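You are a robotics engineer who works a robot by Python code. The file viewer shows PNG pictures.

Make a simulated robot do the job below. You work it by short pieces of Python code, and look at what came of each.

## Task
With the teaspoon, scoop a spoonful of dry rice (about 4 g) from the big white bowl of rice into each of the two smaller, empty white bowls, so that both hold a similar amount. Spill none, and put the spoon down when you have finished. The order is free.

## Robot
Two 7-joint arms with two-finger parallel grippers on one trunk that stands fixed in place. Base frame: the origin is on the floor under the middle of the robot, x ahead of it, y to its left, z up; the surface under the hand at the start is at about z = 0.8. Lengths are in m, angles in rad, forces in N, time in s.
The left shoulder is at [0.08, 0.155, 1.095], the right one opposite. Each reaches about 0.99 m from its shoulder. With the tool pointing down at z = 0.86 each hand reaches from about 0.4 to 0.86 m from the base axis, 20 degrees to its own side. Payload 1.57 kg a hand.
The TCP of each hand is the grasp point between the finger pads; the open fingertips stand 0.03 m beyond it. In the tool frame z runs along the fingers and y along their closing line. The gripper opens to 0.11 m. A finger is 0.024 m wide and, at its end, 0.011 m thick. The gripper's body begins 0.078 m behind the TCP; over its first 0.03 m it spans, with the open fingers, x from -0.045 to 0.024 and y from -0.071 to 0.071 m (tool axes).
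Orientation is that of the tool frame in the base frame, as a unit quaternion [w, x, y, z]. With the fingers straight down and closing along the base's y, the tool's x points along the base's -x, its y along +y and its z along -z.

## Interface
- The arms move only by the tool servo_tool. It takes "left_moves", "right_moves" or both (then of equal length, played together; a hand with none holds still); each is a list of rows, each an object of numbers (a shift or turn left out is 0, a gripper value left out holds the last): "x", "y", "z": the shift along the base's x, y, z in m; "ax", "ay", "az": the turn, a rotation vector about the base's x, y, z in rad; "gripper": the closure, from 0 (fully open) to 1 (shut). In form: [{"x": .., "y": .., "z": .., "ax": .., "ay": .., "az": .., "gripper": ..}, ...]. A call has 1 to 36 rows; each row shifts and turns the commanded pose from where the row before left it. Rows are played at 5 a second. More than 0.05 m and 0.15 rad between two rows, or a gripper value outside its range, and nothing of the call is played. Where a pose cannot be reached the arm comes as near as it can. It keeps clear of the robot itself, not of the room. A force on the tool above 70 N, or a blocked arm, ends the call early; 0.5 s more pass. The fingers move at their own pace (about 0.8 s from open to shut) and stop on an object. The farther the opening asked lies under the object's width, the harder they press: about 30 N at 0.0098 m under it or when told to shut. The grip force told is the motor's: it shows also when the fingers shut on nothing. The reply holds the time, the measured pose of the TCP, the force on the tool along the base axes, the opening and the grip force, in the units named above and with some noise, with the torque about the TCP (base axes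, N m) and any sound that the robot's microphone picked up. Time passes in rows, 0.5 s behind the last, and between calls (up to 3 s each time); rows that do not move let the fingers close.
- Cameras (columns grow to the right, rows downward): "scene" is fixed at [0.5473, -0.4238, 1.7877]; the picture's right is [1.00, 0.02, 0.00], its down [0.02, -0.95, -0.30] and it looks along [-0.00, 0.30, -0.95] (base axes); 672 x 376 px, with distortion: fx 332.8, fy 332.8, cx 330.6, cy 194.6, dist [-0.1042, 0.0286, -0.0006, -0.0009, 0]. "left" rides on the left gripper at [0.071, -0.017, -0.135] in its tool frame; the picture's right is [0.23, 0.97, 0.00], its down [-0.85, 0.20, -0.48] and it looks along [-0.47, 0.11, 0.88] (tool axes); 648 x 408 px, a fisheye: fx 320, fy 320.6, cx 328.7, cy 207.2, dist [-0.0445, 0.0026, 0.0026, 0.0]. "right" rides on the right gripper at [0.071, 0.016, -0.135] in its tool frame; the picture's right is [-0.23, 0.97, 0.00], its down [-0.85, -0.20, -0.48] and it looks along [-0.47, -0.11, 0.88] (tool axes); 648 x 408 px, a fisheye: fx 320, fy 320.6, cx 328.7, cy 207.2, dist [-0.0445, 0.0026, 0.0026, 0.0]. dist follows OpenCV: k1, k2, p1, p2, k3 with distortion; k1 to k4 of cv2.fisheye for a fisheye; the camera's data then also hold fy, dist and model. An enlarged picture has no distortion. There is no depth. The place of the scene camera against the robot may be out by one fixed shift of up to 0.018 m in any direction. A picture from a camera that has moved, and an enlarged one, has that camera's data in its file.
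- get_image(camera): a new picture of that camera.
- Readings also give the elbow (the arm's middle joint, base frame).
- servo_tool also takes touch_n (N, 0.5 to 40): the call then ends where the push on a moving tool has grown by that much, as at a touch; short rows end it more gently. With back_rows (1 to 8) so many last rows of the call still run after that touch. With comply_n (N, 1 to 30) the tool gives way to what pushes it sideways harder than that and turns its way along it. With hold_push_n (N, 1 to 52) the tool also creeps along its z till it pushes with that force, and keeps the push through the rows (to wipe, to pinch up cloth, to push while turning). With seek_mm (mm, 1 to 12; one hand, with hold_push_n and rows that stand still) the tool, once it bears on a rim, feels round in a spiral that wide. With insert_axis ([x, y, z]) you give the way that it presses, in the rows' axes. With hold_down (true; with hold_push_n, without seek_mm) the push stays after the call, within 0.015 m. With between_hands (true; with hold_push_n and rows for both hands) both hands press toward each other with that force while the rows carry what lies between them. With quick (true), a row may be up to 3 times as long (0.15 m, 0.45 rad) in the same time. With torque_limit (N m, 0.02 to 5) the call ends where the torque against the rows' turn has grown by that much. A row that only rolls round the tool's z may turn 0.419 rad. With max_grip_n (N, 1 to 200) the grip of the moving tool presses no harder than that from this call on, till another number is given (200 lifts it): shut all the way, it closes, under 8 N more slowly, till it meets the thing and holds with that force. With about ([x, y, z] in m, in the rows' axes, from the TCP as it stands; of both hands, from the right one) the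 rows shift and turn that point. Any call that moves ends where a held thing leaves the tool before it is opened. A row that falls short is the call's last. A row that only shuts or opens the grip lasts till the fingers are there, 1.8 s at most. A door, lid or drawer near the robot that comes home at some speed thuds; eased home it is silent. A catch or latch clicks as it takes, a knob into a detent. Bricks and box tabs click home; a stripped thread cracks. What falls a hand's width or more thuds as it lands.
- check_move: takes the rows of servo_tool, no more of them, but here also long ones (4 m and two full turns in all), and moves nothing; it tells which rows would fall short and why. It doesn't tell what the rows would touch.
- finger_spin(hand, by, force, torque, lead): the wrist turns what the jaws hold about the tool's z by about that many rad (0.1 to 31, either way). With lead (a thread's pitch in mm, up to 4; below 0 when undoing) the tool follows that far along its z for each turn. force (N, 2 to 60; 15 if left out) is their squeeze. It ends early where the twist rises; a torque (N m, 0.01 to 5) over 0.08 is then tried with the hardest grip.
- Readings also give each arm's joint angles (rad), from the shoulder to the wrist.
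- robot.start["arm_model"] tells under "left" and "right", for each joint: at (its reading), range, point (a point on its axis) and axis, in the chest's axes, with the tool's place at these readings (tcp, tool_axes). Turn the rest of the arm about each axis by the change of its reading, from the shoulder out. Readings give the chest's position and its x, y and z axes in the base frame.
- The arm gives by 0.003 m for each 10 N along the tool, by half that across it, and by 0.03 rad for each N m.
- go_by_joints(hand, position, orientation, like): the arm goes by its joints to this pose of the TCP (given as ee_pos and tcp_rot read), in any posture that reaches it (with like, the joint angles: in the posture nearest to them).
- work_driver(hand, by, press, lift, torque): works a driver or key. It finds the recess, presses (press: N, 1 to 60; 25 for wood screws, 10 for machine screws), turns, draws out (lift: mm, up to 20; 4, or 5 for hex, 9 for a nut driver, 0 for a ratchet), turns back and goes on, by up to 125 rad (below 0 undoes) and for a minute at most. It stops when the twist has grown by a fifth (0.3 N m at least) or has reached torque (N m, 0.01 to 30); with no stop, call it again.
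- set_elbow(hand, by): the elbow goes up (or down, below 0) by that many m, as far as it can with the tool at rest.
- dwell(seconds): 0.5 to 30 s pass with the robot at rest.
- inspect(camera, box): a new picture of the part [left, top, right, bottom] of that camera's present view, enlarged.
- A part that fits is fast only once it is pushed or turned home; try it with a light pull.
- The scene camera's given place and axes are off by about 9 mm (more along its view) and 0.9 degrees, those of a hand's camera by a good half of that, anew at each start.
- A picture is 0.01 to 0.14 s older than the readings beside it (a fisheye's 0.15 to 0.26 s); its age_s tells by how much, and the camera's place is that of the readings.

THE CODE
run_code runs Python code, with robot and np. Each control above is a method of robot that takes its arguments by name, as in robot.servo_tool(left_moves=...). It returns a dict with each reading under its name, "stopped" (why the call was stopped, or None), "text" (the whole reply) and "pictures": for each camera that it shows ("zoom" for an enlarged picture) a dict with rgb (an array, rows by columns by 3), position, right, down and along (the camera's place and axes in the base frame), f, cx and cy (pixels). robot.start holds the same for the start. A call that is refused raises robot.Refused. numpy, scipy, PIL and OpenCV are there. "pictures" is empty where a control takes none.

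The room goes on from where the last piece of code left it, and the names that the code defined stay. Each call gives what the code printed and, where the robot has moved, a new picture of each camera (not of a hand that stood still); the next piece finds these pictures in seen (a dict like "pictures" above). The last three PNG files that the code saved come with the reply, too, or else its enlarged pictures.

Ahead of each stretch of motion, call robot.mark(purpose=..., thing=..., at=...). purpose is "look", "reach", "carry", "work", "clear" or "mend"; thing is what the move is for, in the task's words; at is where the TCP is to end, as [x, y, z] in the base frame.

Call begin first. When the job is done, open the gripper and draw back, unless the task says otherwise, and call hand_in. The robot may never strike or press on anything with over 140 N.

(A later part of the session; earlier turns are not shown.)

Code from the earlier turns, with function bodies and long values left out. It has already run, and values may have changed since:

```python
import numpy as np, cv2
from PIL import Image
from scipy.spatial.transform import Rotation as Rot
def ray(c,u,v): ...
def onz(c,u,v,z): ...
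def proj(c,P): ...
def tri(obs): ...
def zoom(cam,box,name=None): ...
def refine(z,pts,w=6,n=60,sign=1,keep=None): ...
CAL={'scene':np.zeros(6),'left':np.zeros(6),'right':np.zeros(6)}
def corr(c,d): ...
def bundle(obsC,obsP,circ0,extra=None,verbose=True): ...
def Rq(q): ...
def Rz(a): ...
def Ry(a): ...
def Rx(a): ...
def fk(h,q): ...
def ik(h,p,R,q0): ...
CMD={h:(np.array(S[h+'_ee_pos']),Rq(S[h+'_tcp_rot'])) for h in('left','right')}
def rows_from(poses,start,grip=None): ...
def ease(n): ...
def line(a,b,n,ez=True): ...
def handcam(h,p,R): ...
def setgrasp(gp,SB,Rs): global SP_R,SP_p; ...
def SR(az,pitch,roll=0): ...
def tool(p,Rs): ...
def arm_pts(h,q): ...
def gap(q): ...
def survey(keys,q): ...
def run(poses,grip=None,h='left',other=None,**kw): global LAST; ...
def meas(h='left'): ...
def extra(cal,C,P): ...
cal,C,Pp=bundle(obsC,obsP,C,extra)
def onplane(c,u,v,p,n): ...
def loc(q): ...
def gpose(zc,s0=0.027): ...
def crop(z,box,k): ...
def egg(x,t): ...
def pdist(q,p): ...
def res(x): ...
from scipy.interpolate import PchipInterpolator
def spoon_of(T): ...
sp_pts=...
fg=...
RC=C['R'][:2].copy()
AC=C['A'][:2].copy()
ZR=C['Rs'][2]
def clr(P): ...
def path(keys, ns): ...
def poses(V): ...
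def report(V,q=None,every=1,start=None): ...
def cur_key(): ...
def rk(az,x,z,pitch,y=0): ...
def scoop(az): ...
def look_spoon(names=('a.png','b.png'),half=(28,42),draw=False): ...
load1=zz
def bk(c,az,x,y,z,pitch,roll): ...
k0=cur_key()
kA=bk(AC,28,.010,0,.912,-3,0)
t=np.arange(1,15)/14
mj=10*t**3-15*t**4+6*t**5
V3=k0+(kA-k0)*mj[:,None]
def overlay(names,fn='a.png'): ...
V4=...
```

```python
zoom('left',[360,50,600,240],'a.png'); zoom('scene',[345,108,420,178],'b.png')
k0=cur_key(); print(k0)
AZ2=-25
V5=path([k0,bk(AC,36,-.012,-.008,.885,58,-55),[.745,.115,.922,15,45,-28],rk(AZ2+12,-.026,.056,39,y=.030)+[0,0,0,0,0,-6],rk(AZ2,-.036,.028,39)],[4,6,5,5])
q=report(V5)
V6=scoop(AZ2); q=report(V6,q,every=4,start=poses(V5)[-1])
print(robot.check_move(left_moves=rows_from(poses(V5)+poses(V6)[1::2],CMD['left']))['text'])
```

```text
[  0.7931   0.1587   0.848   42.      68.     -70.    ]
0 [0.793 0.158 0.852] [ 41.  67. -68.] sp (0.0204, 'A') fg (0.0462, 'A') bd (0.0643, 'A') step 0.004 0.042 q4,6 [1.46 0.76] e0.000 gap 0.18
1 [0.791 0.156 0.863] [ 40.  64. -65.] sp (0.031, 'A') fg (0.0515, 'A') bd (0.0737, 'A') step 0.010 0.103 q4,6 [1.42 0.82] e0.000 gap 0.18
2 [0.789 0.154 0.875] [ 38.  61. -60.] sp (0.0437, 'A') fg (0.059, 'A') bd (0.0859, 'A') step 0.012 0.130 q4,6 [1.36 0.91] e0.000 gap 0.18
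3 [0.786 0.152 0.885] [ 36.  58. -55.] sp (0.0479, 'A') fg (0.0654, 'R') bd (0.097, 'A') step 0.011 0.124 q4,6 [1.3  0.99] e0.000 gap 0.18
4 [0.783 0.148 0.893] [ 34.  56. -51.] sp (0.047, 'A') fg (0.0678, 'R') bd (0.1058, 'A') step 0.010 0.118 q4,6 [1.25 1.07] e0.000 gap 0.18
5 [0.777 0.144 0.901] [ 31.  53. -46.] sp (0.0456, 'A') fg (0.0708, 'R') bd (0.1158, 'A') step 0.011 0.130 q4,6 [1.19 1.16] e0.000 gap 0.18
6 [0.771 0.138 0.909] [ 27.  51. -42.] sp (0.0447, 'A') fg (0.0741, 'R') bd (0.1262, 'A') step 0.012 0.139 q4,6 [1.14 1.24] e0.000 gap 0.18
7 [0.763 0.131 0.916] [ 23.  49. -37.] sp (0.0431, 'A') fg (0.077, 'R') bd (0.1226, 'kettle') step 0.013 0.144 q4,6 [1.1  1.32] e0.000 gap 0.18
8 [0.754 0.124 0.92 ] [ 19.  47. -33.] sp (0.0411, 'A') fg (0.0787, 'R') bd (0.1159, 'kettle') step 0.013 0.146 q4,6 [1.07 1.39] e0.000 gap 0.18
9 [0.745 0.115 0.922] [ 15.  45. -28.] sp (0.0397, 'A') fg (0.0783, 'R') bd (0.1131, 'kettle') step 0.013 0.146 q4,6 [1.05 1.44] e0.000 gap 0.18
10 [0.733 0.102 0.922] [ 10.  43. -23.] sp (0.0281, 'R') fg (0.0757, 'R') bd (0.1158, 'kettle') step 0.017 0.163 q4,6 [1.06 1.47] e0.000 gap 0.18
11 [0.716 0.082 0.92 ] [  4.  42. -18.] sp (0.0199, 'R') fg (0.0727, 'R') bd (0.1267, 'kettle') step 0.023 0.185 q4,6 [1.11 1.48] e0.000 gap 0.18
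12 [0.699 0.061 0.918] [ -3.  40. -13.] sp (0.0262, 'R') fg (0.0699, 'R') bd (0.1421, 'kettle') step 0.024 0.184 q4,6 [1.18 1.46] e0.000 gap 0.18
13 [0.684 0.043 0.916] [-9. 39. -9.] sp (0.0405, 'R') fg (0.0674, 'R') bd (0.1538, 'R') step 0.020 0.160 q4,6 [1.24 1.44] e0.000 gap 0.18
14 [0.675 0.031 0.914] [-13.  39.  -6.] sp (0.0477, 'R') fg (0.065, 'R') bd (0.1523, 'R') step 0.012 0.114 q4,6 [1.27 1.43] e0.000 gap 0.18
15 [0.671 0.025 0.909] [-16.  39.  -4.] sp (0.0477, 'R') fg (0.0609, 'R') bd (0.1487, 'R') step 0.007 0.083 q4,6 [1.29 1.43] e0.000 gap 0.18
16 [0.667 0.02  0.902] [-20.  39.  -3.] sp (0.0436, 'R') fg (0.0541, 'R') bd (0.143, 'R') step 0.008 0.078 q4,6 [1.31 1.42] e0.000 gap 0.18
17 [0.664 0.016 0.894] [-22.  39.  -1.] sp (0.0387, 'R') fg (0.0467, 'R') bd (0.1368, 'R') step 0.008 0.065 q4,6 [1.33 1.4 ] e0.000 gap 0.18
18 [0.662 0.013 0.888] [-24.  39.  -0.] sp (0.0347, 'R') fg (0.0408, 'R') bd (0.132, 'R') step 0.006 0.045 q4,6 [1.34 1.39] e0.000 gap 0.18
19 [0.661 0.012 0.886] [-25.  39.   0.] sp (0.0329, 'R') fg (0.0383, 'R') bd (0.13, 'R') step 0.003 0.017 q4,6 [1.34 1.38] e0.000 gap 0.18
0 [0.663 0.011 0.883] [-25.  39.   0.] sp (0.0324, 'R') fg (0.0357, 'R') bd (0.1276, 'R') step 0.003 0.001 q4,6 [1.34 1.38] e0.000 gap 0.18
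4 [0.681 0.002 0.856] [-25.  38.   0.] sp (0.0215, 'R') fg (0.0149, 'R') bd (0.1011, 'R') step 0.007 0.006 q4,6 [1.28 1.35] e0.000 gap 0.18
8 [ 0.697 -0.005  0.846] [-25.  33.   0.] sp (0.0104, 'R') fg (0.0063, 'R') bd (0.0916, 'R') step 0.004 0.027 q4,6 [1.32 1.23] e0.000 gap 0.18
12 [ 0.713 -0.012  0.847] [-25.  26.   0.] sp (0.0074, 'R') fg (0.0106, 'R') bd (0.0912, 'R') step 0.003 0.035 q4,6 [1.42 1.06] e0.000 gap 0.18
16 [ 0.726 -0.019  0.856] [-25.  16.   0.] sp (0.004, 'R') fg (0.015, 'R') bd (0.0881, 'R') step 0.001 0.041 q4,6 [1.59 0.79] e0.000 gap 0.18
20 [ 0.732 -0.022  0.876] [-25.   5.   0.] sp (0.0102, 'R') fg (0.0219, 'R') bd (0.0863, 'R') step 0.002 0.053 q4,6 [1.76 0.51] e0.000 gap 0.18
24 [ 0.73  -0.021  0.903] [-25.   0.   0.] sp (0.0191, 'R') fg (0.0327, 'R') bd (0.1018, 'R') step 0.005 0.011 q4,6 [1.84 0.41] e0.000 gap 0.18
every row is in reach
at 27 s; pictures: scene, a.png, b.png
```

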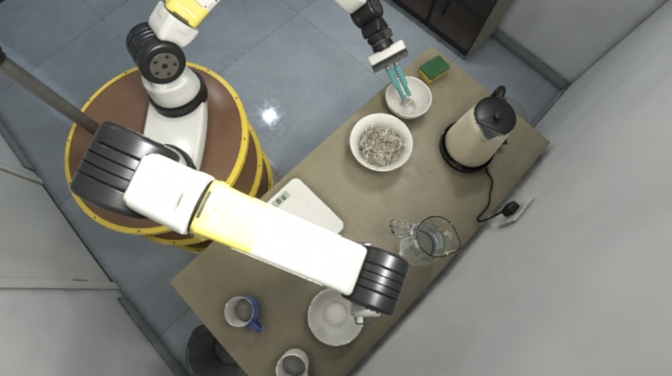

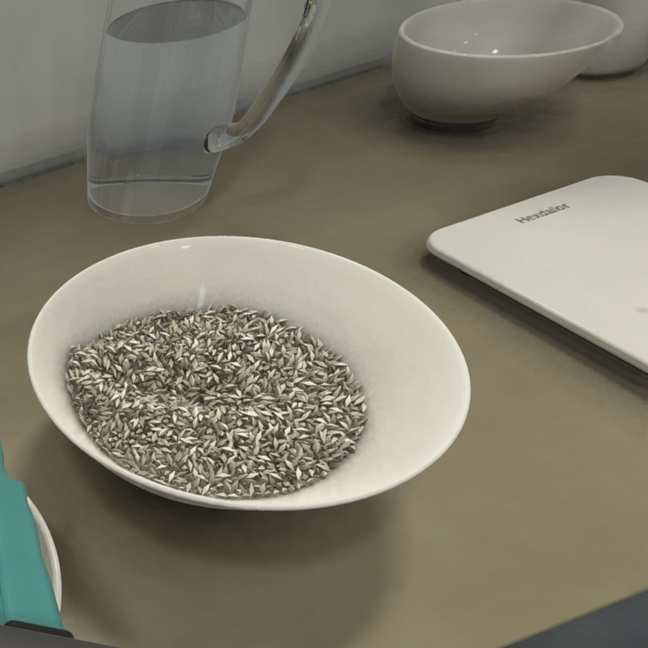

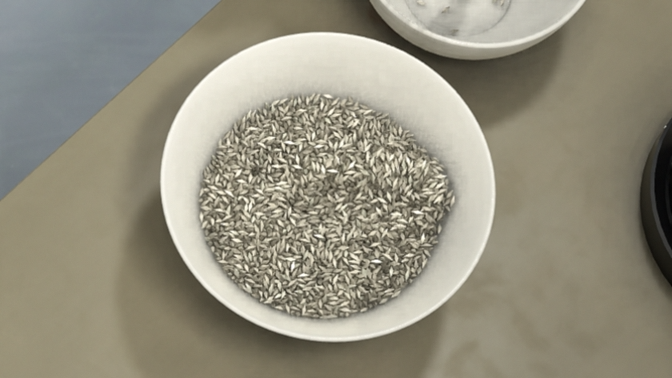

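```python
AZ2=-45
def trap(n,k=3):
    v=np.minimum(np.minimum(np.arange(1,n+1)-.3,n+.7-np.arange(1,n+1))/k,1); return np.cumsum(v)/v.sum()
def slerp_path(k0,k1,mids,n,k=3):
    s=trap(n,k); Ra,Rb=SR(*k0[3:]),SR(*k1[3:]); w=(Rb*Ra.inv()).as_rotvec()
    f=PchipInterpolator([0]+[m[0] for m in mids]+[1],np.array([k0[:3]]+[m[1] for m in mids]+[k1[:3]]))
    return np.array([np.r_[f(x),(Rot.from_rotvec(w*x)*Ra).as_euler('ZYX',degrees=True)] for x in s])
k1=rk(AZ2,-.036,.028,39)
print((SR(*k1[3:])*SR(*k0[3:]).inv()).magnitude())
V5=slerp_path(k0,k1,[(.2,[.785,.150,.890]),(.42,[.752,.122,.920]),(.65,[.708,.075,.922]),(.85,[.678,.036,.905])],20)
q=report(V5)
V6=scoop(AZ2); q=report(V6,q,every=4,start=poses(V5)[-1])
print(robot.check_move(left_moves=rows_from(poses(V5)+poses(V6)[1::2],CMD['left']))['text'])
```

```text
2.619930655333044
0 [0.793 0.159 0.851] [ 41.  67. -69.] sp (0.0192, 'A') fg (0.046, 'A') bd (0.0629, 'A') step 0.003 0.035 q4,6 [1.46 0.76] e0.000 gap 0.18
1 [0.793 0.158 0.859] [ 38.  65. -68.] sp (0.0271, 'A') fg (0.0503, 'A') bd (0.0693, 'A') step 0.007 0.085 q4,6 [1.41 0.83] e0.000 gap 0.18
2 [0.791 0.156 0.87 ] [ 33.  62. -65.] sp (0.0389, 'A') fg (0.0569, 'A') bd (0.079, 'A') step 0.011 0.136 q4,6 [1.34 0.95] e0.000 gap 0.18
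3 [0.788 0.153 0.882] [ 28.  59. -62.] sp (0.048, 'A') fg (0.0639, 'A') bd (0.0896, 'A') step 0.012 0.151 q4,6 [1.25 1.06] e0.000 gap 0.18
4 [0.784 0.149 0.892] [ 23.  56. -58.] sp (0.0476, 'A') fg (0.0705, 'A') bd (0.0985, 'A') step 0.011 0.151 q4,6 [1.17 1.18] e0.000 gap 0.18
5 [0.778 0.144 0.902] [ 18.  53. -55.] sp (0.0462, 'A') fg (0.0754, 'R') bd (0.1081, 'A') step 0.013 0.151 q4,6 [1.1  1.28] e0.000 gap 0.18
6 [0.768 0.136 0.912] [ 13.  51. -51.] sp (0.0443, 'A') fg (0.0789, 'R') bd (0.118, 'A') step 0.015 0.151 q4,6 [1.06 1.36] e0.000 gap 0.18
7 [0.758 0.127 0.918] [  9.  48. -47.] sp (0.0416, 'A') fg (0.0809, 'R') bd (0.1258, 'A') step 0.014 0.151 q4,6 [1.03 1.43] e0.000 gap 0.18
8 [0.748 0.118 0.92 ] [  4.  46. -43.] sp (0.0385, 'A') fg (0.0796, 'R') bd (0.1263, 'kettle') step 0.013 0.151 q4,6 [1.01 1.48] e0.000 gap 0.18
9 [0.737 0.107 0.921] [ -1.  44. -39.] sp (0.0313, 'R') fg (0.0774, 'R') bd (0.1258, 'kettle') step 0.014 0.151 q4,6 [1.02 1.52] e0.000 gap 0.18
10 [0.725 0.095 0.922] [ -6.  42. -34.] sp (0.0239, 'R') fg (0.0753, 'R') bd (0.13, 'kettle') step 0.015 0.151 q4,6 [1.04 1.53] e0.000 gap 0.18
11 [0.714 0.082 0.922] [-11.  41. -30.] sp (0.021, 'R') fg (0.0737, 'R') bd (0.1373, 'kettle') step 0.014 0.151 q4,6 [1.06 1.54] e0.000 gap 0.18
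12 [0.704 0.07  0.922] [-16.  40. -26.] sp (0.0243, 'R') fg (0.0721, 'R') bd (0.1449, 'kettle') step 0.012 0.151 q4,6 [1.09 1.54] e0.000 gap 0.18
13 [0.694 0.058 0.918] [-21.  39. -21.] sp (0.0303, 'R') fg (0.0677, 'R') bd (0.1509, 'R') step 0.013 0.151 q4,6 [1.13 1.53] e0.000 gap 0.18
14 [0.685 0.046 0.912] [-26.  38. -17.] sp (0.0365, 'R') fg (0.0615, 'R') bd (0.1441, 'R') step 0.013 0.151 q4,6 [1.18 1.51] e0.000 gap 0.18
15 [0.678 0.037 0.906] [-31.  38. -12.] sp (0.0403, 'R') fg (0.0553, 'R') bd (0.1389, 'R') step 0.010 0.151 q4,6 [1.22 1.48] e0.000 gap 0.18
16 [0.674 0.03  0.899] [-36.  38.  -8.] sp (0.0396, 'R') fg (0.0495, 'R') bd (0.1338, 'kettle') step 0.008 0.151 q4,6 [1.26 1.45] e0.000 gap 0.18
17 [0.67  0.025 0.892] [-41.  38.  -4.] sp (0.0364, 'R') fg (0.0437, 'R') bd (0.1276, 'kettle') step 0.007 0.136 q4,6 [1.3  1.42] e0.000 gap 0.18
18 [0.669 0.023 0.888] [-44.  39.  -1.] sp (0.034, 'R') fg (0.0399, 'R') bd (0.1255, 'kettle') step 0.004 0.085 q4,6 [1.32 1.4 ] e0.000 gap 0.18
19 [0.668 0.022 0.886] [-45.  39.   0.] sp (0.0329, 'R') fg (0.0383, 'R') bd (0.1249, 'kettle') step 0.002 0.035 q4,6 [1.33 1.39] e0.000 gap 0.18
0 [0.669 0.021 0.883] [-45.  39.   0.] sp (0.0324, 'R') fg (0.0357, 'R') bd (0.1232, 'kettle') step 0.003 0.001 q4,6 [1.33 1.38] e0.000 gap 0.18
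4 [0.684 0.006 0.856] [-45.  38.   0.] sp (0.0215, 'R') fg (0.0149, 'R') bd (0.1011, 'R') step 0.007 0.006 q4,6 [1.28 1.35] e0.000 gap 0.18
8 [ 0.697 -0.006  0.846] [-45.  33.   0.] sp (0.0104, 'R') fg (0.0063, 'R') bd (0.0916, 'R') step 0.004 0.027 q4,6 [1.32 1.24] e0.000 gap 0.18
12 [ 0.709 -0.018  0.847] [-45.  26.   0.] sp (0.0074, 'R') fg (0.0106, 'R') bd (0.0912, 'R') step 0.003 0.035 q4,6 [1.4  1.08] e0.000 gap 0.18
16 [ 0.719 -0.029  0.856] [-45.  16.   0.] sp (0.004, 'R') fg (0.015, 'R') bd (0.0881, 'R') step 0.001 0.041 q4,6 [1.55 0.84] e0.000 gap 0.18
20 [ 0.724 -0.034  0.876] [-45.   5.   0.] sp (0.0102, 'R') fg (0.0219, 'R') bd (0.0863, 'R') step 0.002 0.053 q4,6 [1.7  0.59] e0.000 gap 0.18
24 [ 0.722 -0.032  0.903] [-45.   0.   0.] sp (0.0191, 'R') fg (0.0327, 'R') bd (0.1018, 'R') step 0.005 0.011 q4,6 [1.77 0.51] e0.000 gap 0.18
every row is in reach
at 27 s; pictures: scene
```

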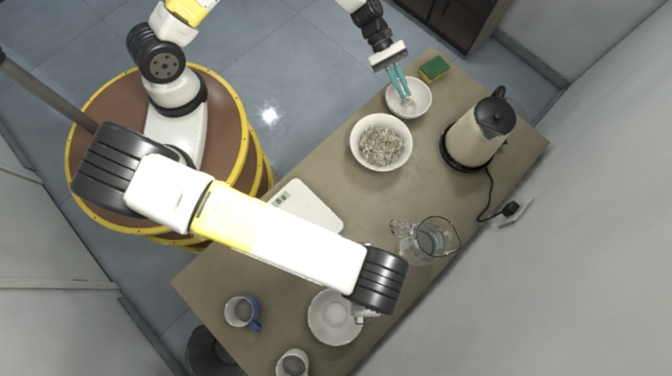

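```python
V5=slerp_path(k0,k1,[(.2,[.785,.150,.890]),(.42,[.752,.122,.920]),(.65,[.708,.075,.922]),(.85,[.678,.036,.905])],21)
robot.mark(purpose='carry',thing='teaspoon to the big bowl of rice',at=poses(V5)[-1][0].tolist())
r=run(poses(V5))
zz=look_spoon(half=(50,45),draw=True)
zA1=zoom('scene',[388,88,424,120],'c.png')
```

```text
time_s: 32.3
left_ee_pos: [0.6271, 0.0647, 0.9573]
left_tcp_rot: [-0.153, 0.378, 0.911, 0.063]
left_wrist_force: [-0.9, 0.9, -0.8]
left_ft_torque: [0.03, 0.01, -0.03]
left_width: 0.0071
left_grasp_force: 29.7
left_joint angles: [-0.073, 0.841, 0.314, 1.365, -0.529, 1.374, -0.222]
left_elbow: [0.3951, 0.1587, 1.3309]
right_ee_pos: [0.6031, -0.4171, 1.1093]
right_tcp_rot: [-0.001, 0.001, 1.0, 0.001]
right_wrist_force: [0.2, 0.2, -0.3]
right_ft_torque: [-0.01, 0.02, 0.03]
right_width: 0.1099
right_grasp_force: 0.1
right_joint angles: [0.387, 0.473, -0.017, 1.302, -0.143, 1.304, -0.368]
right_elbow: [0.2802, -0.2879, 1.4085]
left joints allow a turn about the tool's z of: [3.142, -4.189]
chest position: [0.0835, -0.0012, 1.0958]
chest axes: [[1.0, 0.0, -0.0038], [0.0, 1.0, 0.0008], [0.0038, -0.0008, 1.0]]
err [-0.0009  0.0009  0.0013] [-0.1334 -0.2146  0.0257]
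at 32 s; pictures: scene, left, a.png, b.png, c.png
```

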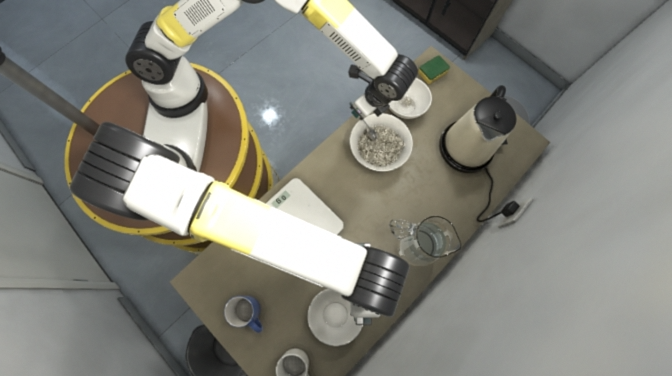

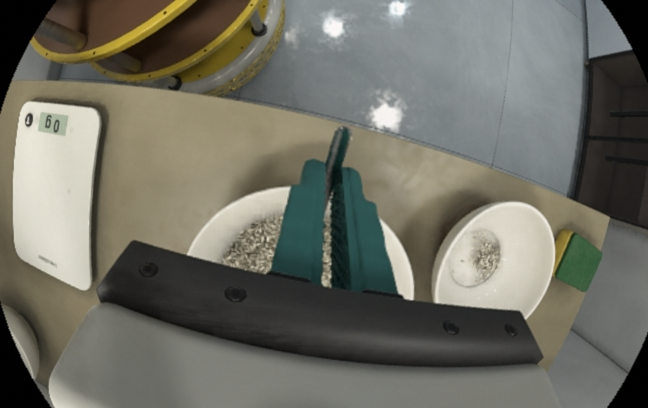

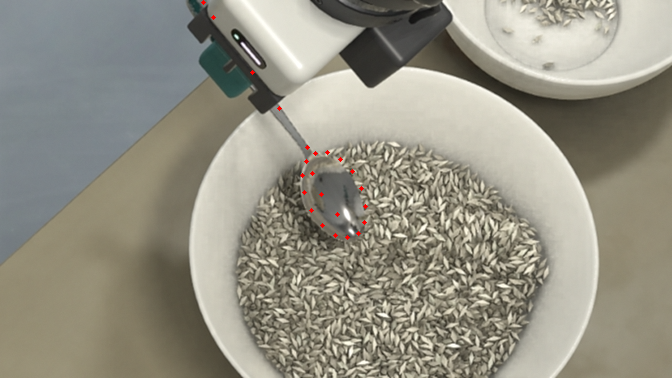

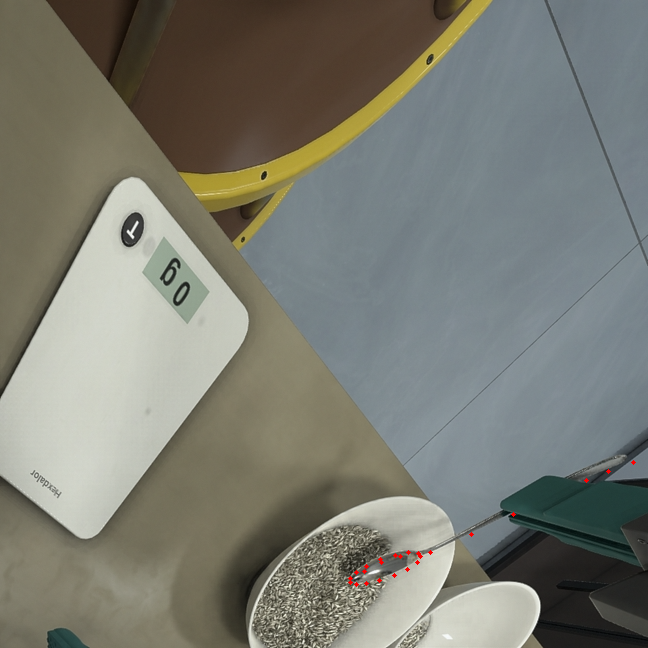

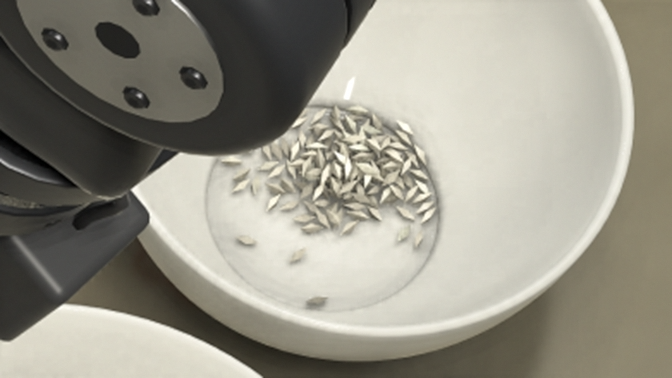

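```python
zA2=zoom('left',[445,220,515,295],'c.png')
robot.mark(purpose='work',thing='scoop a spoonful of rice from the big bowl',at=poses(V6)[-1][0].tolist())
r=run(poses(V6),touch_n=4.0)
zz=look_spoon(half=(14,14)); load2=zz
```

```text
time_s: 38.6
left_ee_pos: [0.6578, 0.0335, 0.925]
left_tcp_rot: [0.156, 0.377, 0.911, -0.069]
left_wrist_force: [0.6, -0.8, -0.1]
left_ft_torque: [0.01, 0.03, -0.02]
left_width: 0.007
left_grasp_force: 30.1
left_joint angles: [0.201, 0.696, 0.464, 1.787, -0.496, 0.506, -0.264]
left_elbow: [0.3579, 0.2369, 1.3632]
right_ee_pos: [0.6031, -0.4169, 1.1094]
right_tcp_rot: [-0.001, 0.001, 1.0, 0.001]
right_wrist_force: [0.6, -0.4, 0.6]
right_ft_torque: [-0.02, -0.02, 0.03]
right_width: 0.1099
right_grasp_force: 0.0
right_joint angles: [0.386, 0.475, -0.017, 1.3, -0.143, 1.306, -0.368]
right_elbow: [0.2802, -0.2879, 1.4085]
left joints allow a turn about the tool's z of: [3.142, -4.538]
chest position: [0.0833, -0.001, 1.0958]
chest axes: [[1.0, 0.0, -0.0036], [0.0, 1.0, 0.0006], [0.0036, -0.0006, 1.0]]
err [-0.0018  0.0013  0.0012] [-0.2487  0.3645  0.0925]
at 39 s; pictures: scene, left, c.png, a.png, b.png
```

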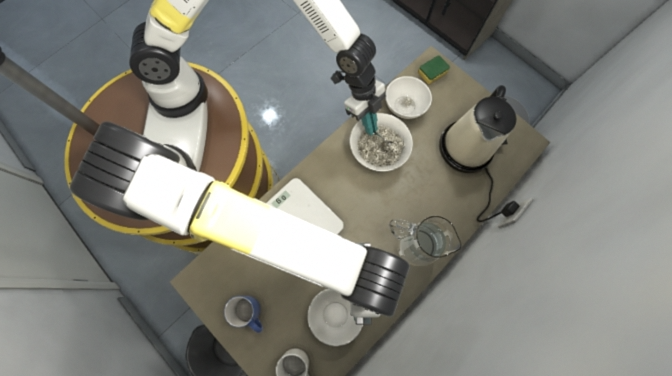

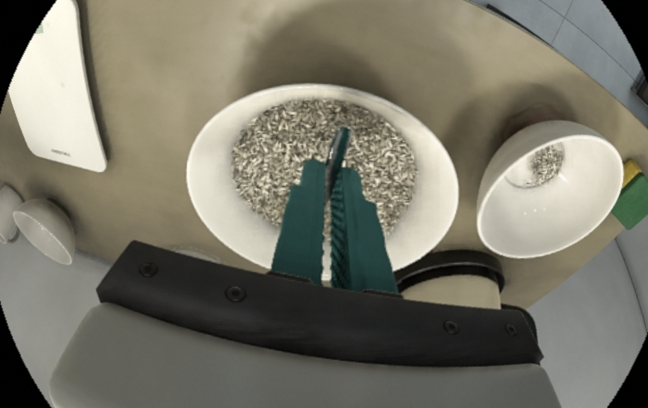

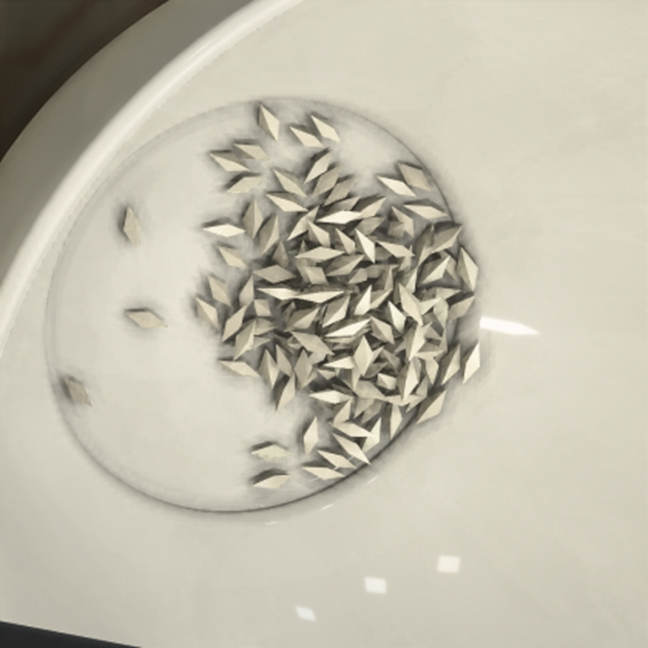

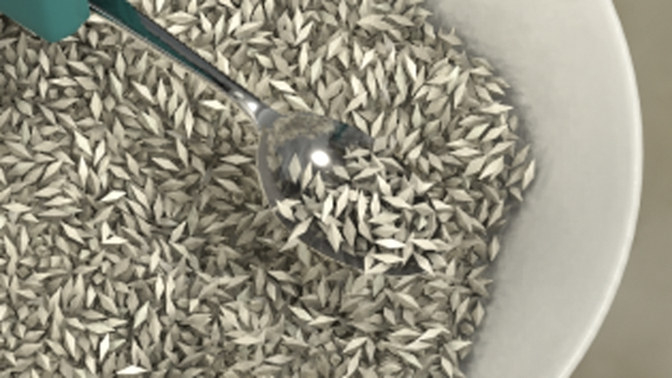

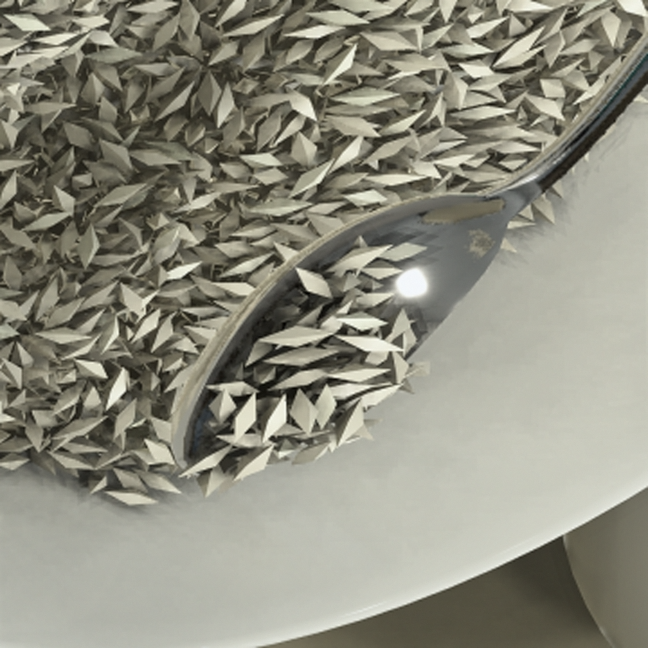

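```python
from scipy.ndimage import map_coordinates, gaussian_filter
def heightmap(views,ext=.07,res=.0005,zs_=np.arange(.838,.875,.0007),sig=7):
    g=np.arange(-ext,ext,res); X,Y=np.meshgrid(RC[0]+g,RC[1]-g); sc=[]
    for z in zs_:
        I=[]
        for c,im in views:
            q=proj(c,np.c_[X.ravel(),Y.ravel(),np.full(X.size,z)])
            a=map_coordinates(im,[q[:,1],q[:,0]],order=1,mode='nearest').reshape(X.shape); a=gaussian_filter(a,.8)-gaussian_filter(a,5); I.append(a)
        a,b=I; sc.append(gaussian_filter(a*b,sig)/np.sqrt(gaussian_filter(a*a,sig)*gaussian_filter(b*b,sig)+1e-3))
    sc=np.array(sc); return g,zs_[sc.argmax(0)],sc.max(0)
zS=zoom('scene',[352,120,410,172]); zR=zoom('right',[552,85,622,180])
def gray(z): return z['rgb'].astype(float).mean(2)
best=None
for dx in (-.002,-.001,0,.001,.002):
    cr=corr(zR,CAL['right']); cr['position']=cr['position']+[dx,0,0]
    g,H,Q=heightmap([(corr(zS,CAL['scene']),gray(zS)),(cr,gray(zR))],res=.001,sig=4); m=np.hypot(*np.meshgrid(g,g))<.06; print(dx,Q[m].mean())
    if best is None or Q[m].mean()>best[0]: best=(Q[m].mean(),cr)
g,H,Q=heightmap([(corr(zS,CAL['scene']),gray(zS)),(best[1],gray(zR))])
im=cv2.applyColorMap(np.clip((H-.843)/.028*255,0,255).astype(np.uint8),cv2.COLORMAP_JET)[...,::-1].copy(); im[Q<.3]=0
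Image.fromarray(cv2.resize(im,None,fx=2,fy=2)).save('a.png')
print((((H-ZR)*1000)[10::20,10::20]).round().astype(int))
Image.fromarray(zS['rgb']).save('b.png');Image.fromarray(zR['rgb']).save('c.png')
```

```text
-0.002 0.25522432002140905
-0.001 0.27043683273090763
0 0.37979692611540405
0.001 0.5691613919927508
0.002 0.5786713757869666
[[  8  17  -6  17  11   1  -1  -1  -3  11   8  -1   0   6]
 [ 17  -2  -1  17   5  17  -1  -1  -1  -1  -3  -1  -1  15]
 [  0  -1  -1 -10  12  -1  -1  -1  -1  -1  -1   7   1  16]
 [ -1  -1  -1  -2  -2  -1  -1  -1  -1   1 -14 -12 -20  17]
 [ -1  -1  -1  -1  -2  -1  -1  -1   1   1   1 -19   4  -2]
 [ -1  -1  -1  -2  -2  -2  -3  -2  -6   0  -1  -1  15 -17]
 [ -1  -1  -1  -2  -2  -9 -10  -8  -6   2  16  16  17  -4]
 [ -1  -1  -1  -1  -3  -8 -10 -15 -14  17   8 -16   6   7]
 [ -1  -1  -1  -1  -2  -3  15 -13 -13 -11  -7  13  15   4]
 [  0  -1  -1  -1  -1  -1  -2   1   7  -8  -7  16   6   1]
 [  5 -19   0   0   0  -1   0  -2   0 -15   1   6   7   4]
 [  8  14   1   0  -1   0   0   1   1   4   4   9   8   7]
 [-11  11   1   0   1   1   0   1   3   5   8   9   8  17]
 [ 17  14  13   1   3   1 -19   1   3   2   6   8 -20  -7]]
at 39 s; pictures: a.png, b.png, c.png
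```

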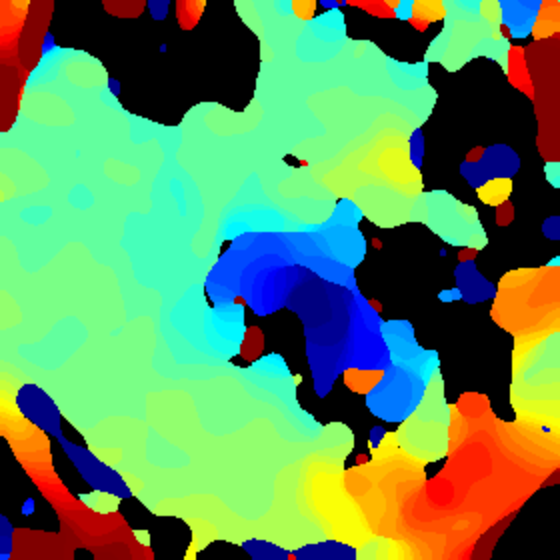

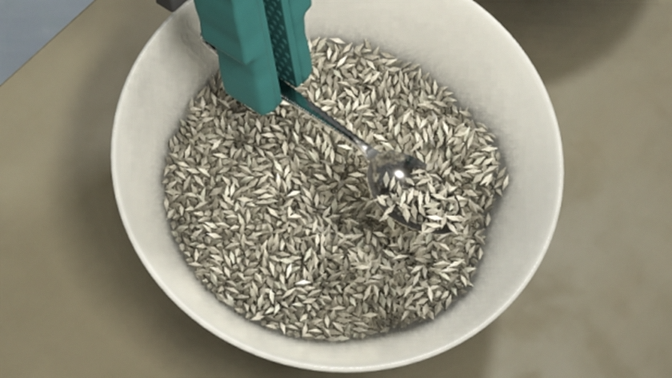

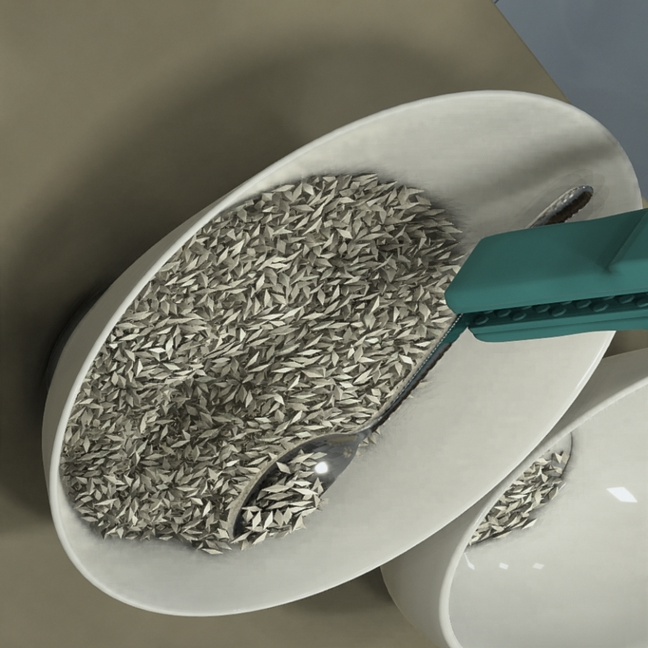

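```python
def Hat(P): return map_coordinates(H,[(RC[1]-P[1]+.07)/.0005*np.ones(1),(P[0]-RC[0]+.07)/.0005*np.ones(1)],order=1)[0]-ZR
for az,y in[(-85,-.016),(-100,-.012),(-115,-.008)]:
    print(az,y,[[round(1000*Hat(rk(az,x,0,0,y+dy))) for x in np.arange(-.02,.061,.01)] for dy in(.012,0,-.012)])
cr=corr(zR,CAL['right'])
for u,v in[(43,430),(50,380),(75,320)]:
    o,d=ray(cr,u,v); print([(round(z,3),round(float(np.hypot(*((o+d*(z-o[2])/d[2])[:2]-RC))),3)) for z in(.875,.86,.845,.83,.815)])
k0=cur_key()
AZ3=-95; Y3=-.013
V7=path([k0,rk(-70,.0,.036,10,-.008),rk(AZ3+4,-.026,.018,30,Y3),rk(AZ3,-.012,-.003,38,Y3),rk(AZ3,.005,-.013,33,Y3),rk(AZ3,.020,-.012,26,Y3),rk(AZ3,.0315,-.006,18,Y3),rk(AZ3,.039,.006,11,Y3),rk(AZ3,.042,.025,3,Y3),rk(AZ3,.039,.050,-2,Y3)],[6,5,5,4,4,3,3,3,3])
q=report(V7)
```

```text
-85 -0.016 [[-2, -9, -11, -10, -4, -1, 0, 1, 1], [-1, -2, -8, -4, -2, -1, 0, 0, 1], [-2, -2, -2, -2, -1, 0, 0, 0, 2]]
-100 -0.012 [[-1, -8, -12, -12, -4, -1, 0, 0, 1], [-2, -5, -9, -5, -3, -1, 0, 0, 1], [-1, -2, -2, -3, -2, -1, 0, -1, 0]]
-115 -0.008 [[-1, -8, -14, -13, -4, -1, -1, 0, 1], [-1, -4, -10, 7, -3, -1, 0, -1, 0], [-1, -2, -1, -2, -3, -1, -1, 0, 1]]
[(0.875, 0.091), (0.86, 0.078), (0.845, 0.067), (0.83, 0.056), (0.815, 0.048)]
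[(0.875, 0.095), (0.86, 0.081), (0.845, 0.068), (0.83, 0.055), (0.815, 0.043)]
[(0.875, 0.098), (0.86, 0.084), (0.845, 0.071), (0.83, 0.058), (0.815, 0.045)]
0 [ 0.72  -0.031  0.905] [-46.   0.   0.] sp (0.0183, 'R') fg (0.0318, 'R') bd (0.1043, 'R') step 0.003 0.023 q4,6 [1.77 0.52] e0.000 gap 0.18
1 [ 0.714 -0.027  0.904] [-50.   2.   0.] sp (0.0155, 'R') fg (0.0269, 'R') bd (0.1059, 'R') step 0.007 0.062 q4,6 [1.75 0.57] e0.000 gap 0.18
2 [ 0.705 -0.023  0.902] [-54.   3.   0.] sp (0.0151, 'R') fg (0.0204, 'R') bd (0.1085, 'R') step 0.009 0.088 q4,6 [1.72 0.63] e0.000 gap 0.18
3 [ 0.697 -0.017  0.899] [-60.   5.   0.] sp (0.0154, 'R') fg (0.0134, 'R') bd (0.1117, 'R') step 0.009 0.102 q4,6 [1.69 0.71] e0.000 gap 0.18
4 [ 0.69  -0.012  0.896] [-65.   8.   0.] sp (0.0162, 'R') fg (0.0093, 'R') bd (0.1149, 'R') step 0.008 0.103 q4,6 [1.65 0.78] e0.000 gap 0.18
5 [ 0.686 -0.006  0.894] [-70.  10.   0.] sp (0.0186, 'R') fg (0.01, 'R') bd (0.1177, 'R') step 0.008 0.093 q4,6 [1.6  0.86] e0.000 gap 0.18
6 [ 0.685 -0.     0.891] [-75.  13.   0.] sp (0.023, 'R') fg (0.0127, 'R') bd (0.1213, 'R') step 0.009 0.099 q4,6 [1.55 0.94] e0.000 gap 0.18
7 [0.683 0.007 0.887] [-80.  18.   0.] sp (0.0217, 'R') fg (0.0183, 'R') bd (0.1228, 'kettle') step 0.009 0.118 q4,6 [1.49 1.02] e0.000 gap 0.18
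8 [0.682 0.015 0.883] [-85.  22.   0.] sp (0.0217, 'R') fg (0.0188, 'R') bd (0.1155, 'kettle') step 0.008 0.120 q4,6 [1.44 1.09] e0.000 gap 0.18
9 [0.681 0.02  0.88 ] [-89.  27.   0.] sp (0.0222, 'R') fg (0.0195, 'R') bd (0.1118, 'kettle') step 0.005 0.103 q4,6 [1.41 1.14] e0.000 gap 0.18
10 [0.681 0.023 0.876] [-91.  30.   0.] sp (0.0218, 'R') fg (0.019, 'R') bd (0.1105, 'kettle') step 0.003 0.069 q4,6 [1.39 1.17] e0.000 gap 0.18
11 [0.681 0.022 0.871] [-92.  32.   0.] sp (0.0204, 'R') fg (0.0174, 'R') bd (0.11, 'kettle') step 0.004 0.046 q4,6 [1.38 1.19] e0.000 gap 0.18
12 [0.681 0.02  0.867] [-93.  34.   0.] sp (0.0193, 'R') fg (0.0157, 'R') bd (0.1104, 'kettle') step 0.005 0.042 q4,6 [1.37 1.21] e0.000 gap 0.18
13 [0.682 0.016 0.862] [-94.  36.   0.] sp (0.0193, 'R') fg (0.0151, 'R') bd (0.1068, 'R') step 0.006 0.035 q4,6 [1.36 1.22] e0.000 gap 0.18
14 [0.682 0.013 0.858] [-95.  38.   0.] sp (0.0204, 'R') fg (0.016, 'R') bd (0.1025, 'R') step 0.006 0.024 q4,6 [1.35 1.23] e0.000 gap 0.18
15 [0.682 0.009 0.855] [-95.  38.   0.] sp (0.0216, 'R') fg (0.0139, 'R') bd (0.099, 'R') step 0.005 0.009 q4,6 [1.35 1.23] e0.000 gap 0.18
16 [0.682 0.006 0.851] [-95.  37.   0.] sp (0.0204, 'R') fg (0.0099, 'R') bd (0.0958, 'R') step 0.005 0.009 q4,6 [1.35 1.22] e0.000 gap 0.18
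17 [0.681 0.001 0.848] [-95.  36.   0.] sp (0.0153, 'R') fg (0.0051, 'R') bd (0.0927, 'R') step 0.005 0.022 q4,6 [1.35 1.21] e0.000 gap 0.18
18 [ 0.681 -0.003  0.846] [-95.  35.   0.] sp (0.0111, 'R') fg (0.0038, 'R') bd (0.0903, 'R') step 0.005 0.028 q4,6 [1.36 1.19] e0.000 gap 0.18
19 [ 0.68  -0.007  0.845] [-95.  33.   0.] sp (0.0097, 'R') fg (0.0042, 'R') bd (0.0892, 'R') step 0.004 0.028 q4,6 [1.36 1.17] e0.000 gap 0.18
20 [ 0.68  -0.011  0.845] [-95.  31.   0.] sp (0.0092, 'R') fg (0.005, 'R') bd (0.0892, 'R') step 0.003 0.026 q4,6 [1.36 1.16] e0.000 gap 0.18
21 [ 0.68  -0.015  0.845] [-95.  30.   0.] sp (0.008, 'R') fg (0.0057, 'R') bd (0.0891, 'R') step 0.003 0.029 q4,6 [1.37 1.14] e0.000 gap 0.18
22 [ 0.679 -0.019  0.845] [-95.  28.   0.] sp (0.0078, 'R') fg (0.0062, 'R') bd (0.089, 'R') step 0.003 0.032 q4,6 [1.37 1.13] e0.000 gap 0.18
23 [ 0.679 -0.022  0.846] [-95.  26.   0.] sp (0.0055, 'R') fg (0.0066, 'R') bd (0.0888, 'R') step 0.003 0.035 q4,6 [1.38 1.11] e0.000 gap 0.18
24 [ 0.679 -0.026  0.847] [-95.  24.   0.] sp (0.0044, 'R') fg (0.0071, 'R') bd (0.089, 'R') step 0.003 0.043 q4,6 [1.38 1.09] e0.000 gap 0.18
25 [ 0.678 -0.03   0.849] [-95.  21.   0.] sp (0.0034, 'R') fg (0.008, 'R') bd (0.0899, 'R') step 0.002 0.049 q4,6 [1.39 1.06] e0.000 gap 0.18
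26 [ 0.678 -0.034  0.852] [-95.  18.   0.] sp (0.0029, 'R') fg (0.0089, 'R') bd (0.0883, 'R') step 0.002 0.047 q4,6 [1.39 1.04] e0.000 gap 0.18
27 [ 0.678 -0.037  0.855] [-95.  16.   0.] sp (0.0032, 'R') fg (0.0103, 'R') bd (0.087, 'R') step 0.001 0.041 q4,6 [1.4  1.03] e0.000 gap 0.18
28 [ 0.678 -0.039  0.859] [-95.  13.   0.] sp (0.0044, 'R') fg (0.0123, 'R') bd (0.0867, 'R') step 0.001 0.040 q4,6 [1.4  1.02] e0.000 gap 0.18
29 [ 0.677 -0.041  0.864] [-95.  11.   0.] sp (0.0065, 'R') fg (0.014, 'R') bd (0.0866, 'R') step 0.001 0.041 q4,6 [1.4  1.01] e0.000 gap 0.18
30 [ 0.677 -0.043  0.869] [-95.   8.   0.] sp (0.0075, 'R') fg (0.0157, 'R') bd (0.0862, 'R') step 0.001 0.048 q4,6 [1.4 1. ] e0.000 gap 0.18
31 [ 0.677 -0.044  0.876] [-95.   5.   0.] sp (0.0085, 'R') fg (0.0177, 'R') bd (0.0864, 'R') step 0.002 0.050 q4,6 [1.4  0.99] e0.000 gap 0.18
32 [ 0.677 -0.044  0.883] [-95.   3.   0.] sp (0.0101, 'R') fg (0.0202, 'R') bd (0.0878, 'R') step 0.003 0.042 q4,6 [1.4  0.99] e0.000 gap 0.18
33 [ 0.677 -0.044  0.892] [-95.   1.   0.] sp (0.0128, 'R') fg (0.0237, 'R') bd (0.0923, 'R') step 0.006 0.039 q4,6 [1.4  0.99] e0.000 gap 0.18
34 [ 0.677 -0.042  0.903] [-95.  -1.   0.] sp (0.0158, 'R') fg (0.0275, 'R') bd (0.0982, 'R') step 0.008 0.034 q4,6 [1.4 1. ] e0.000 gap 0.18
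35 [ 0.677 -0.041  0.908] [-95.  -2.   0.] sp (0.0173, 'R') fg (0.0293, 'R') bd (0.1012, 'R') step 0.004 0.015 q4,6 [1.39 1.01] e0.000 gap 0.18
at 39 s; pictures: none, as the robot has not moved
```

```python
AZ3=-90; Y3=-.014
V7=path([k0,rk(-67,.004,.038,10,-.007),rk(AZ3+4,-.025,.018,30,Y3),rk(AZ3,-.011,-.003,38,Y3),rk(AZ3,.006,-.014,33,Y3),rk(AZ3,.020,-.013,26,Y3),rk(AZ3,.031,-.007,18,Y3),rk(AZ3,.039,.005,11,Y3),rk(AZ3,.042,.025,3,Y3),rk(AZ3,.039,.050,-1,Y3)],[6,5,5,4,4,3,3,3,3])
print(min(clr(T[0]+T[1].apply(fg)) for T in poses(V7)),min(clr(v[:3]+SR(*v[3:]).apply(sp_pts)) for v in V7))
print(robot.check_move(left_moves=rows_from(poses(V7),CMD['left']))['text'])
robot.mark(purpose='mend',thing='top up the short spoonful of rice in the big bowl',at=poses(V7)[-1][0].tolist())
r=run(poses(V7),touch_n=4.0)
zz=look_spoon(half=(14,14)); load3=zz
zh=zoom('left',[260,110,400,290],'c.png')
```

```text
(0.0038, 'R') (0.0025, 'R')
every row is in reach
time_s: 47.5
left_ee_pos: [0.68, 0.0464, 0.9268]
left_tcp_rot: [0.126, 0.696, 0.695, -0.13]
left_wrist_force: [-0.3, 0.5, 0.4]
left_ft_torque: [-0.01, 0.02, -0.02]
left_width: 0.007
left_grasp_force: 29.4
left_joint angles: [0.433, 0.946, 0.812, 1.48, -0.534, 0.944, -1.131]
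left_elbow: [0.3982, 0.2986, 1.2807]
right_ee_pos: [0.6031, -0.4167, 1.1094]
right_tcp_rot: [-0.001, 0.001, 1.0, 0.001]
right_wrist_force: [-0.4, -0.5, -0.1]
right_ft_torque: [-0.03, 0.02, -0.02]
right_width: 0.1099
right_grasp_force: 0.0
right_joint angles: [0.387, 0.475, -0.017, 1.302, -0.143, 1.304, -0.368]
right_elbow: [0.2802, -0.2879, 1.4085]
left joints allow a turn about the tool's z of: [2.094, -5.061]
chest position: [0.0835, -0.0007, 1.0958]
chest axes: [[1.0, 0.0, -0.0038], [0.0, 1.0, 0.0004], [0.0038, -0.0004, 1.0]]
err [-0.0009 -0.0008  0.0026] [-0.1483  0.2772 -0.0018]
at 48 s; pictures: scene, left, a.png, b.png, c.png
```

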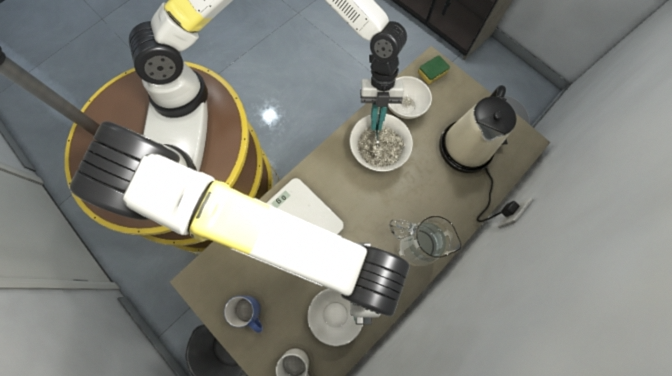

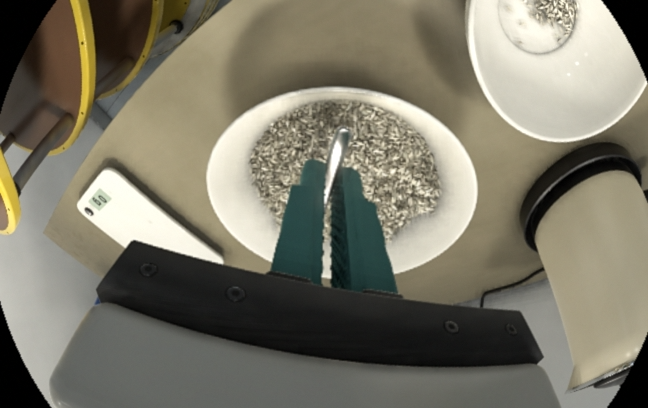

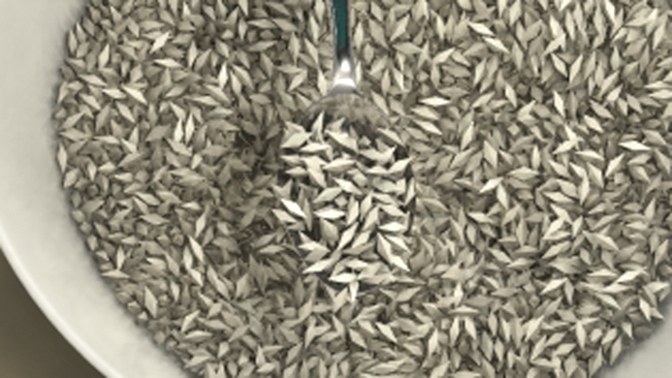

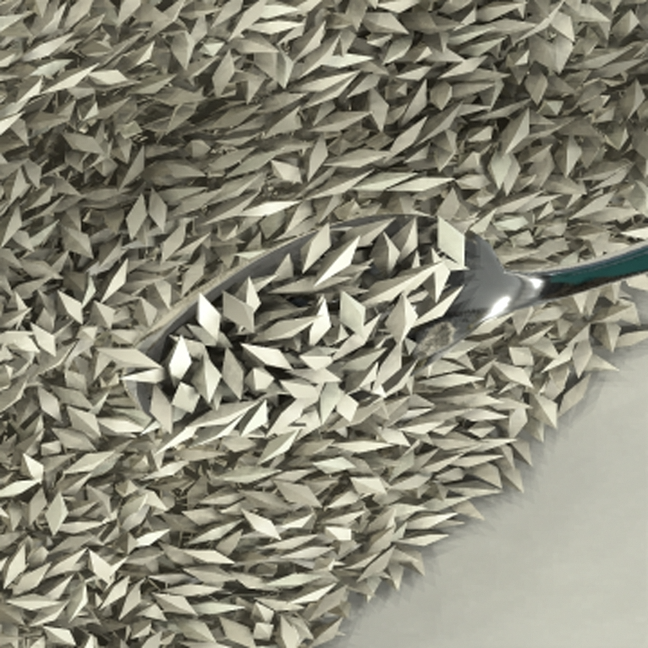

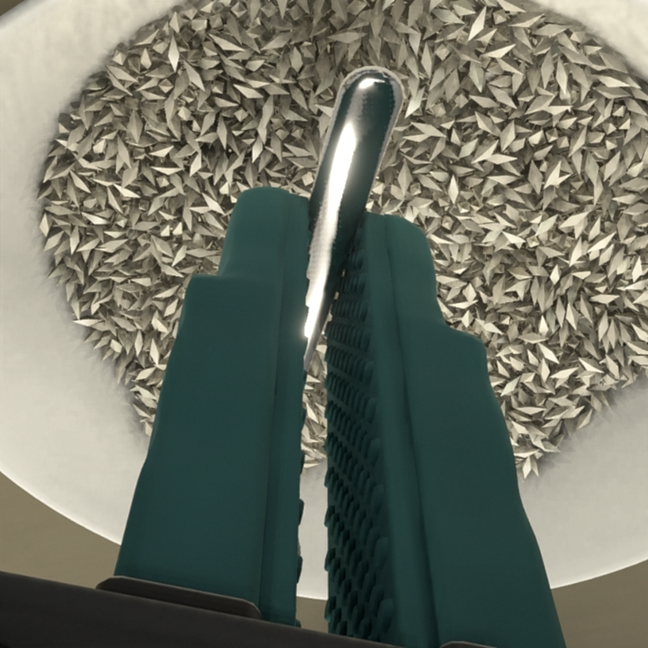

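```python
def loadmap(zz,p,Rs,sig=7):
    gx=np.arange(-.03,.026,.00025); gy=np.arange(.018,-.018,-.00025); X,Y=np.meshgrid(gx,gy); hs=np.arange(-.012,.014,.0005)
    m=(X/.018)**2+(Y/.011)**2<1; best=None
    for dx in np.arange(-.002,.0031,.0005):
        cs=corr(zz[0],CAL['scene']); cr=corr(zz[1],CAL['right']); cr['position']=cr['position']+[dx,0,0]; sc=[];A=[]
        for h in hs:
            P=p+Rs.apply(np.c_[X.ravel(),Y.ravel(),np.full(X.size,h)]); I=[]
            for c,z in((cs,zz[0]),(cr,zz[1])):
                q=proj(c,P); a=map_coordinates(gray(z),[q[:,1],q[:,0]],order=1,mode='nearest').reshape(X.shape); I.append(gaussian_filter(a,1)-gaussian_filter(a,8))
            a,b=I; sc.append(gaussian_filter(a*b,sig)/np.sqrt(gaussian_filter(a*a,sig)*gaussian_filter(b*b,sig)+1e-3))
        sc=np.array(sc); s=sc.max(0)[m].mean()
        if best is None or s>best[0]: best=(s,dx,hs[sc.argmax(0)],sc.max(0))
    s,dx,Hh,Q=best; ok=m&(Q>.45); print('q',round(s,2),'dx',dx,'mean h mm',(Hh[ok].mean()*1000).round(1),'median',np.median(Hh[ok])*1000,'cover',ok.sum()/m.sum())
    im=cv2.applyColorMap(np.clip((Hh+.012)/.026*255,0,255).astype(np.uint8),cv2.COLORMAP_JET)[...,::-1].copy(); im[Q<.4]=0
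    q=proj(corr(zz[0],CAL['scene']),p+Rs.apply(np.c_[X.ravel(),Y.ravel(),np.full(X.size,.0)]))
    top=np.dstack([map_coordinates(zz[0]['rgb'][...,k],[q[:,1],q[:,0]],order=1).reshape(X.shape) for k in range(3)])
    return np.vstack([top,im])
S1=(np.array([0.7317,0.0041,0.9066]),SR(10,0,0))
S2=spoon_of((np.array([0.6578,0.0335,0.925]),Rq([0.156,0.377,0.911,-0.069])))
S3=spoon_of(meas())
im=np.hstack([loadmap(l,*s) for l,s in((load1,S1),(load2,S2),(load3,S3))])
Image.fromarray(cv2.resize(im,None,fx=2,fy=2,interpolation=cv2.INTER_CUBIC)).save('a.png')
zA3=zoom('left',[495,0,590,60],'b.png')
```

```text
q 0.58 dx 0.0005 mean h mm 5.8 median 7.500000000000017 cover 0.7944282409735492
q 0.5 dx 0.002 mean h mm 6.1 median 6.000000000000016 cover 0.5363572362466057
q 0.51 dx 0.002 mean h mm 7.5 median 9.000000000000018 cover 0.6043447651614201
at 48 s; pictures: a.png, b.png
```

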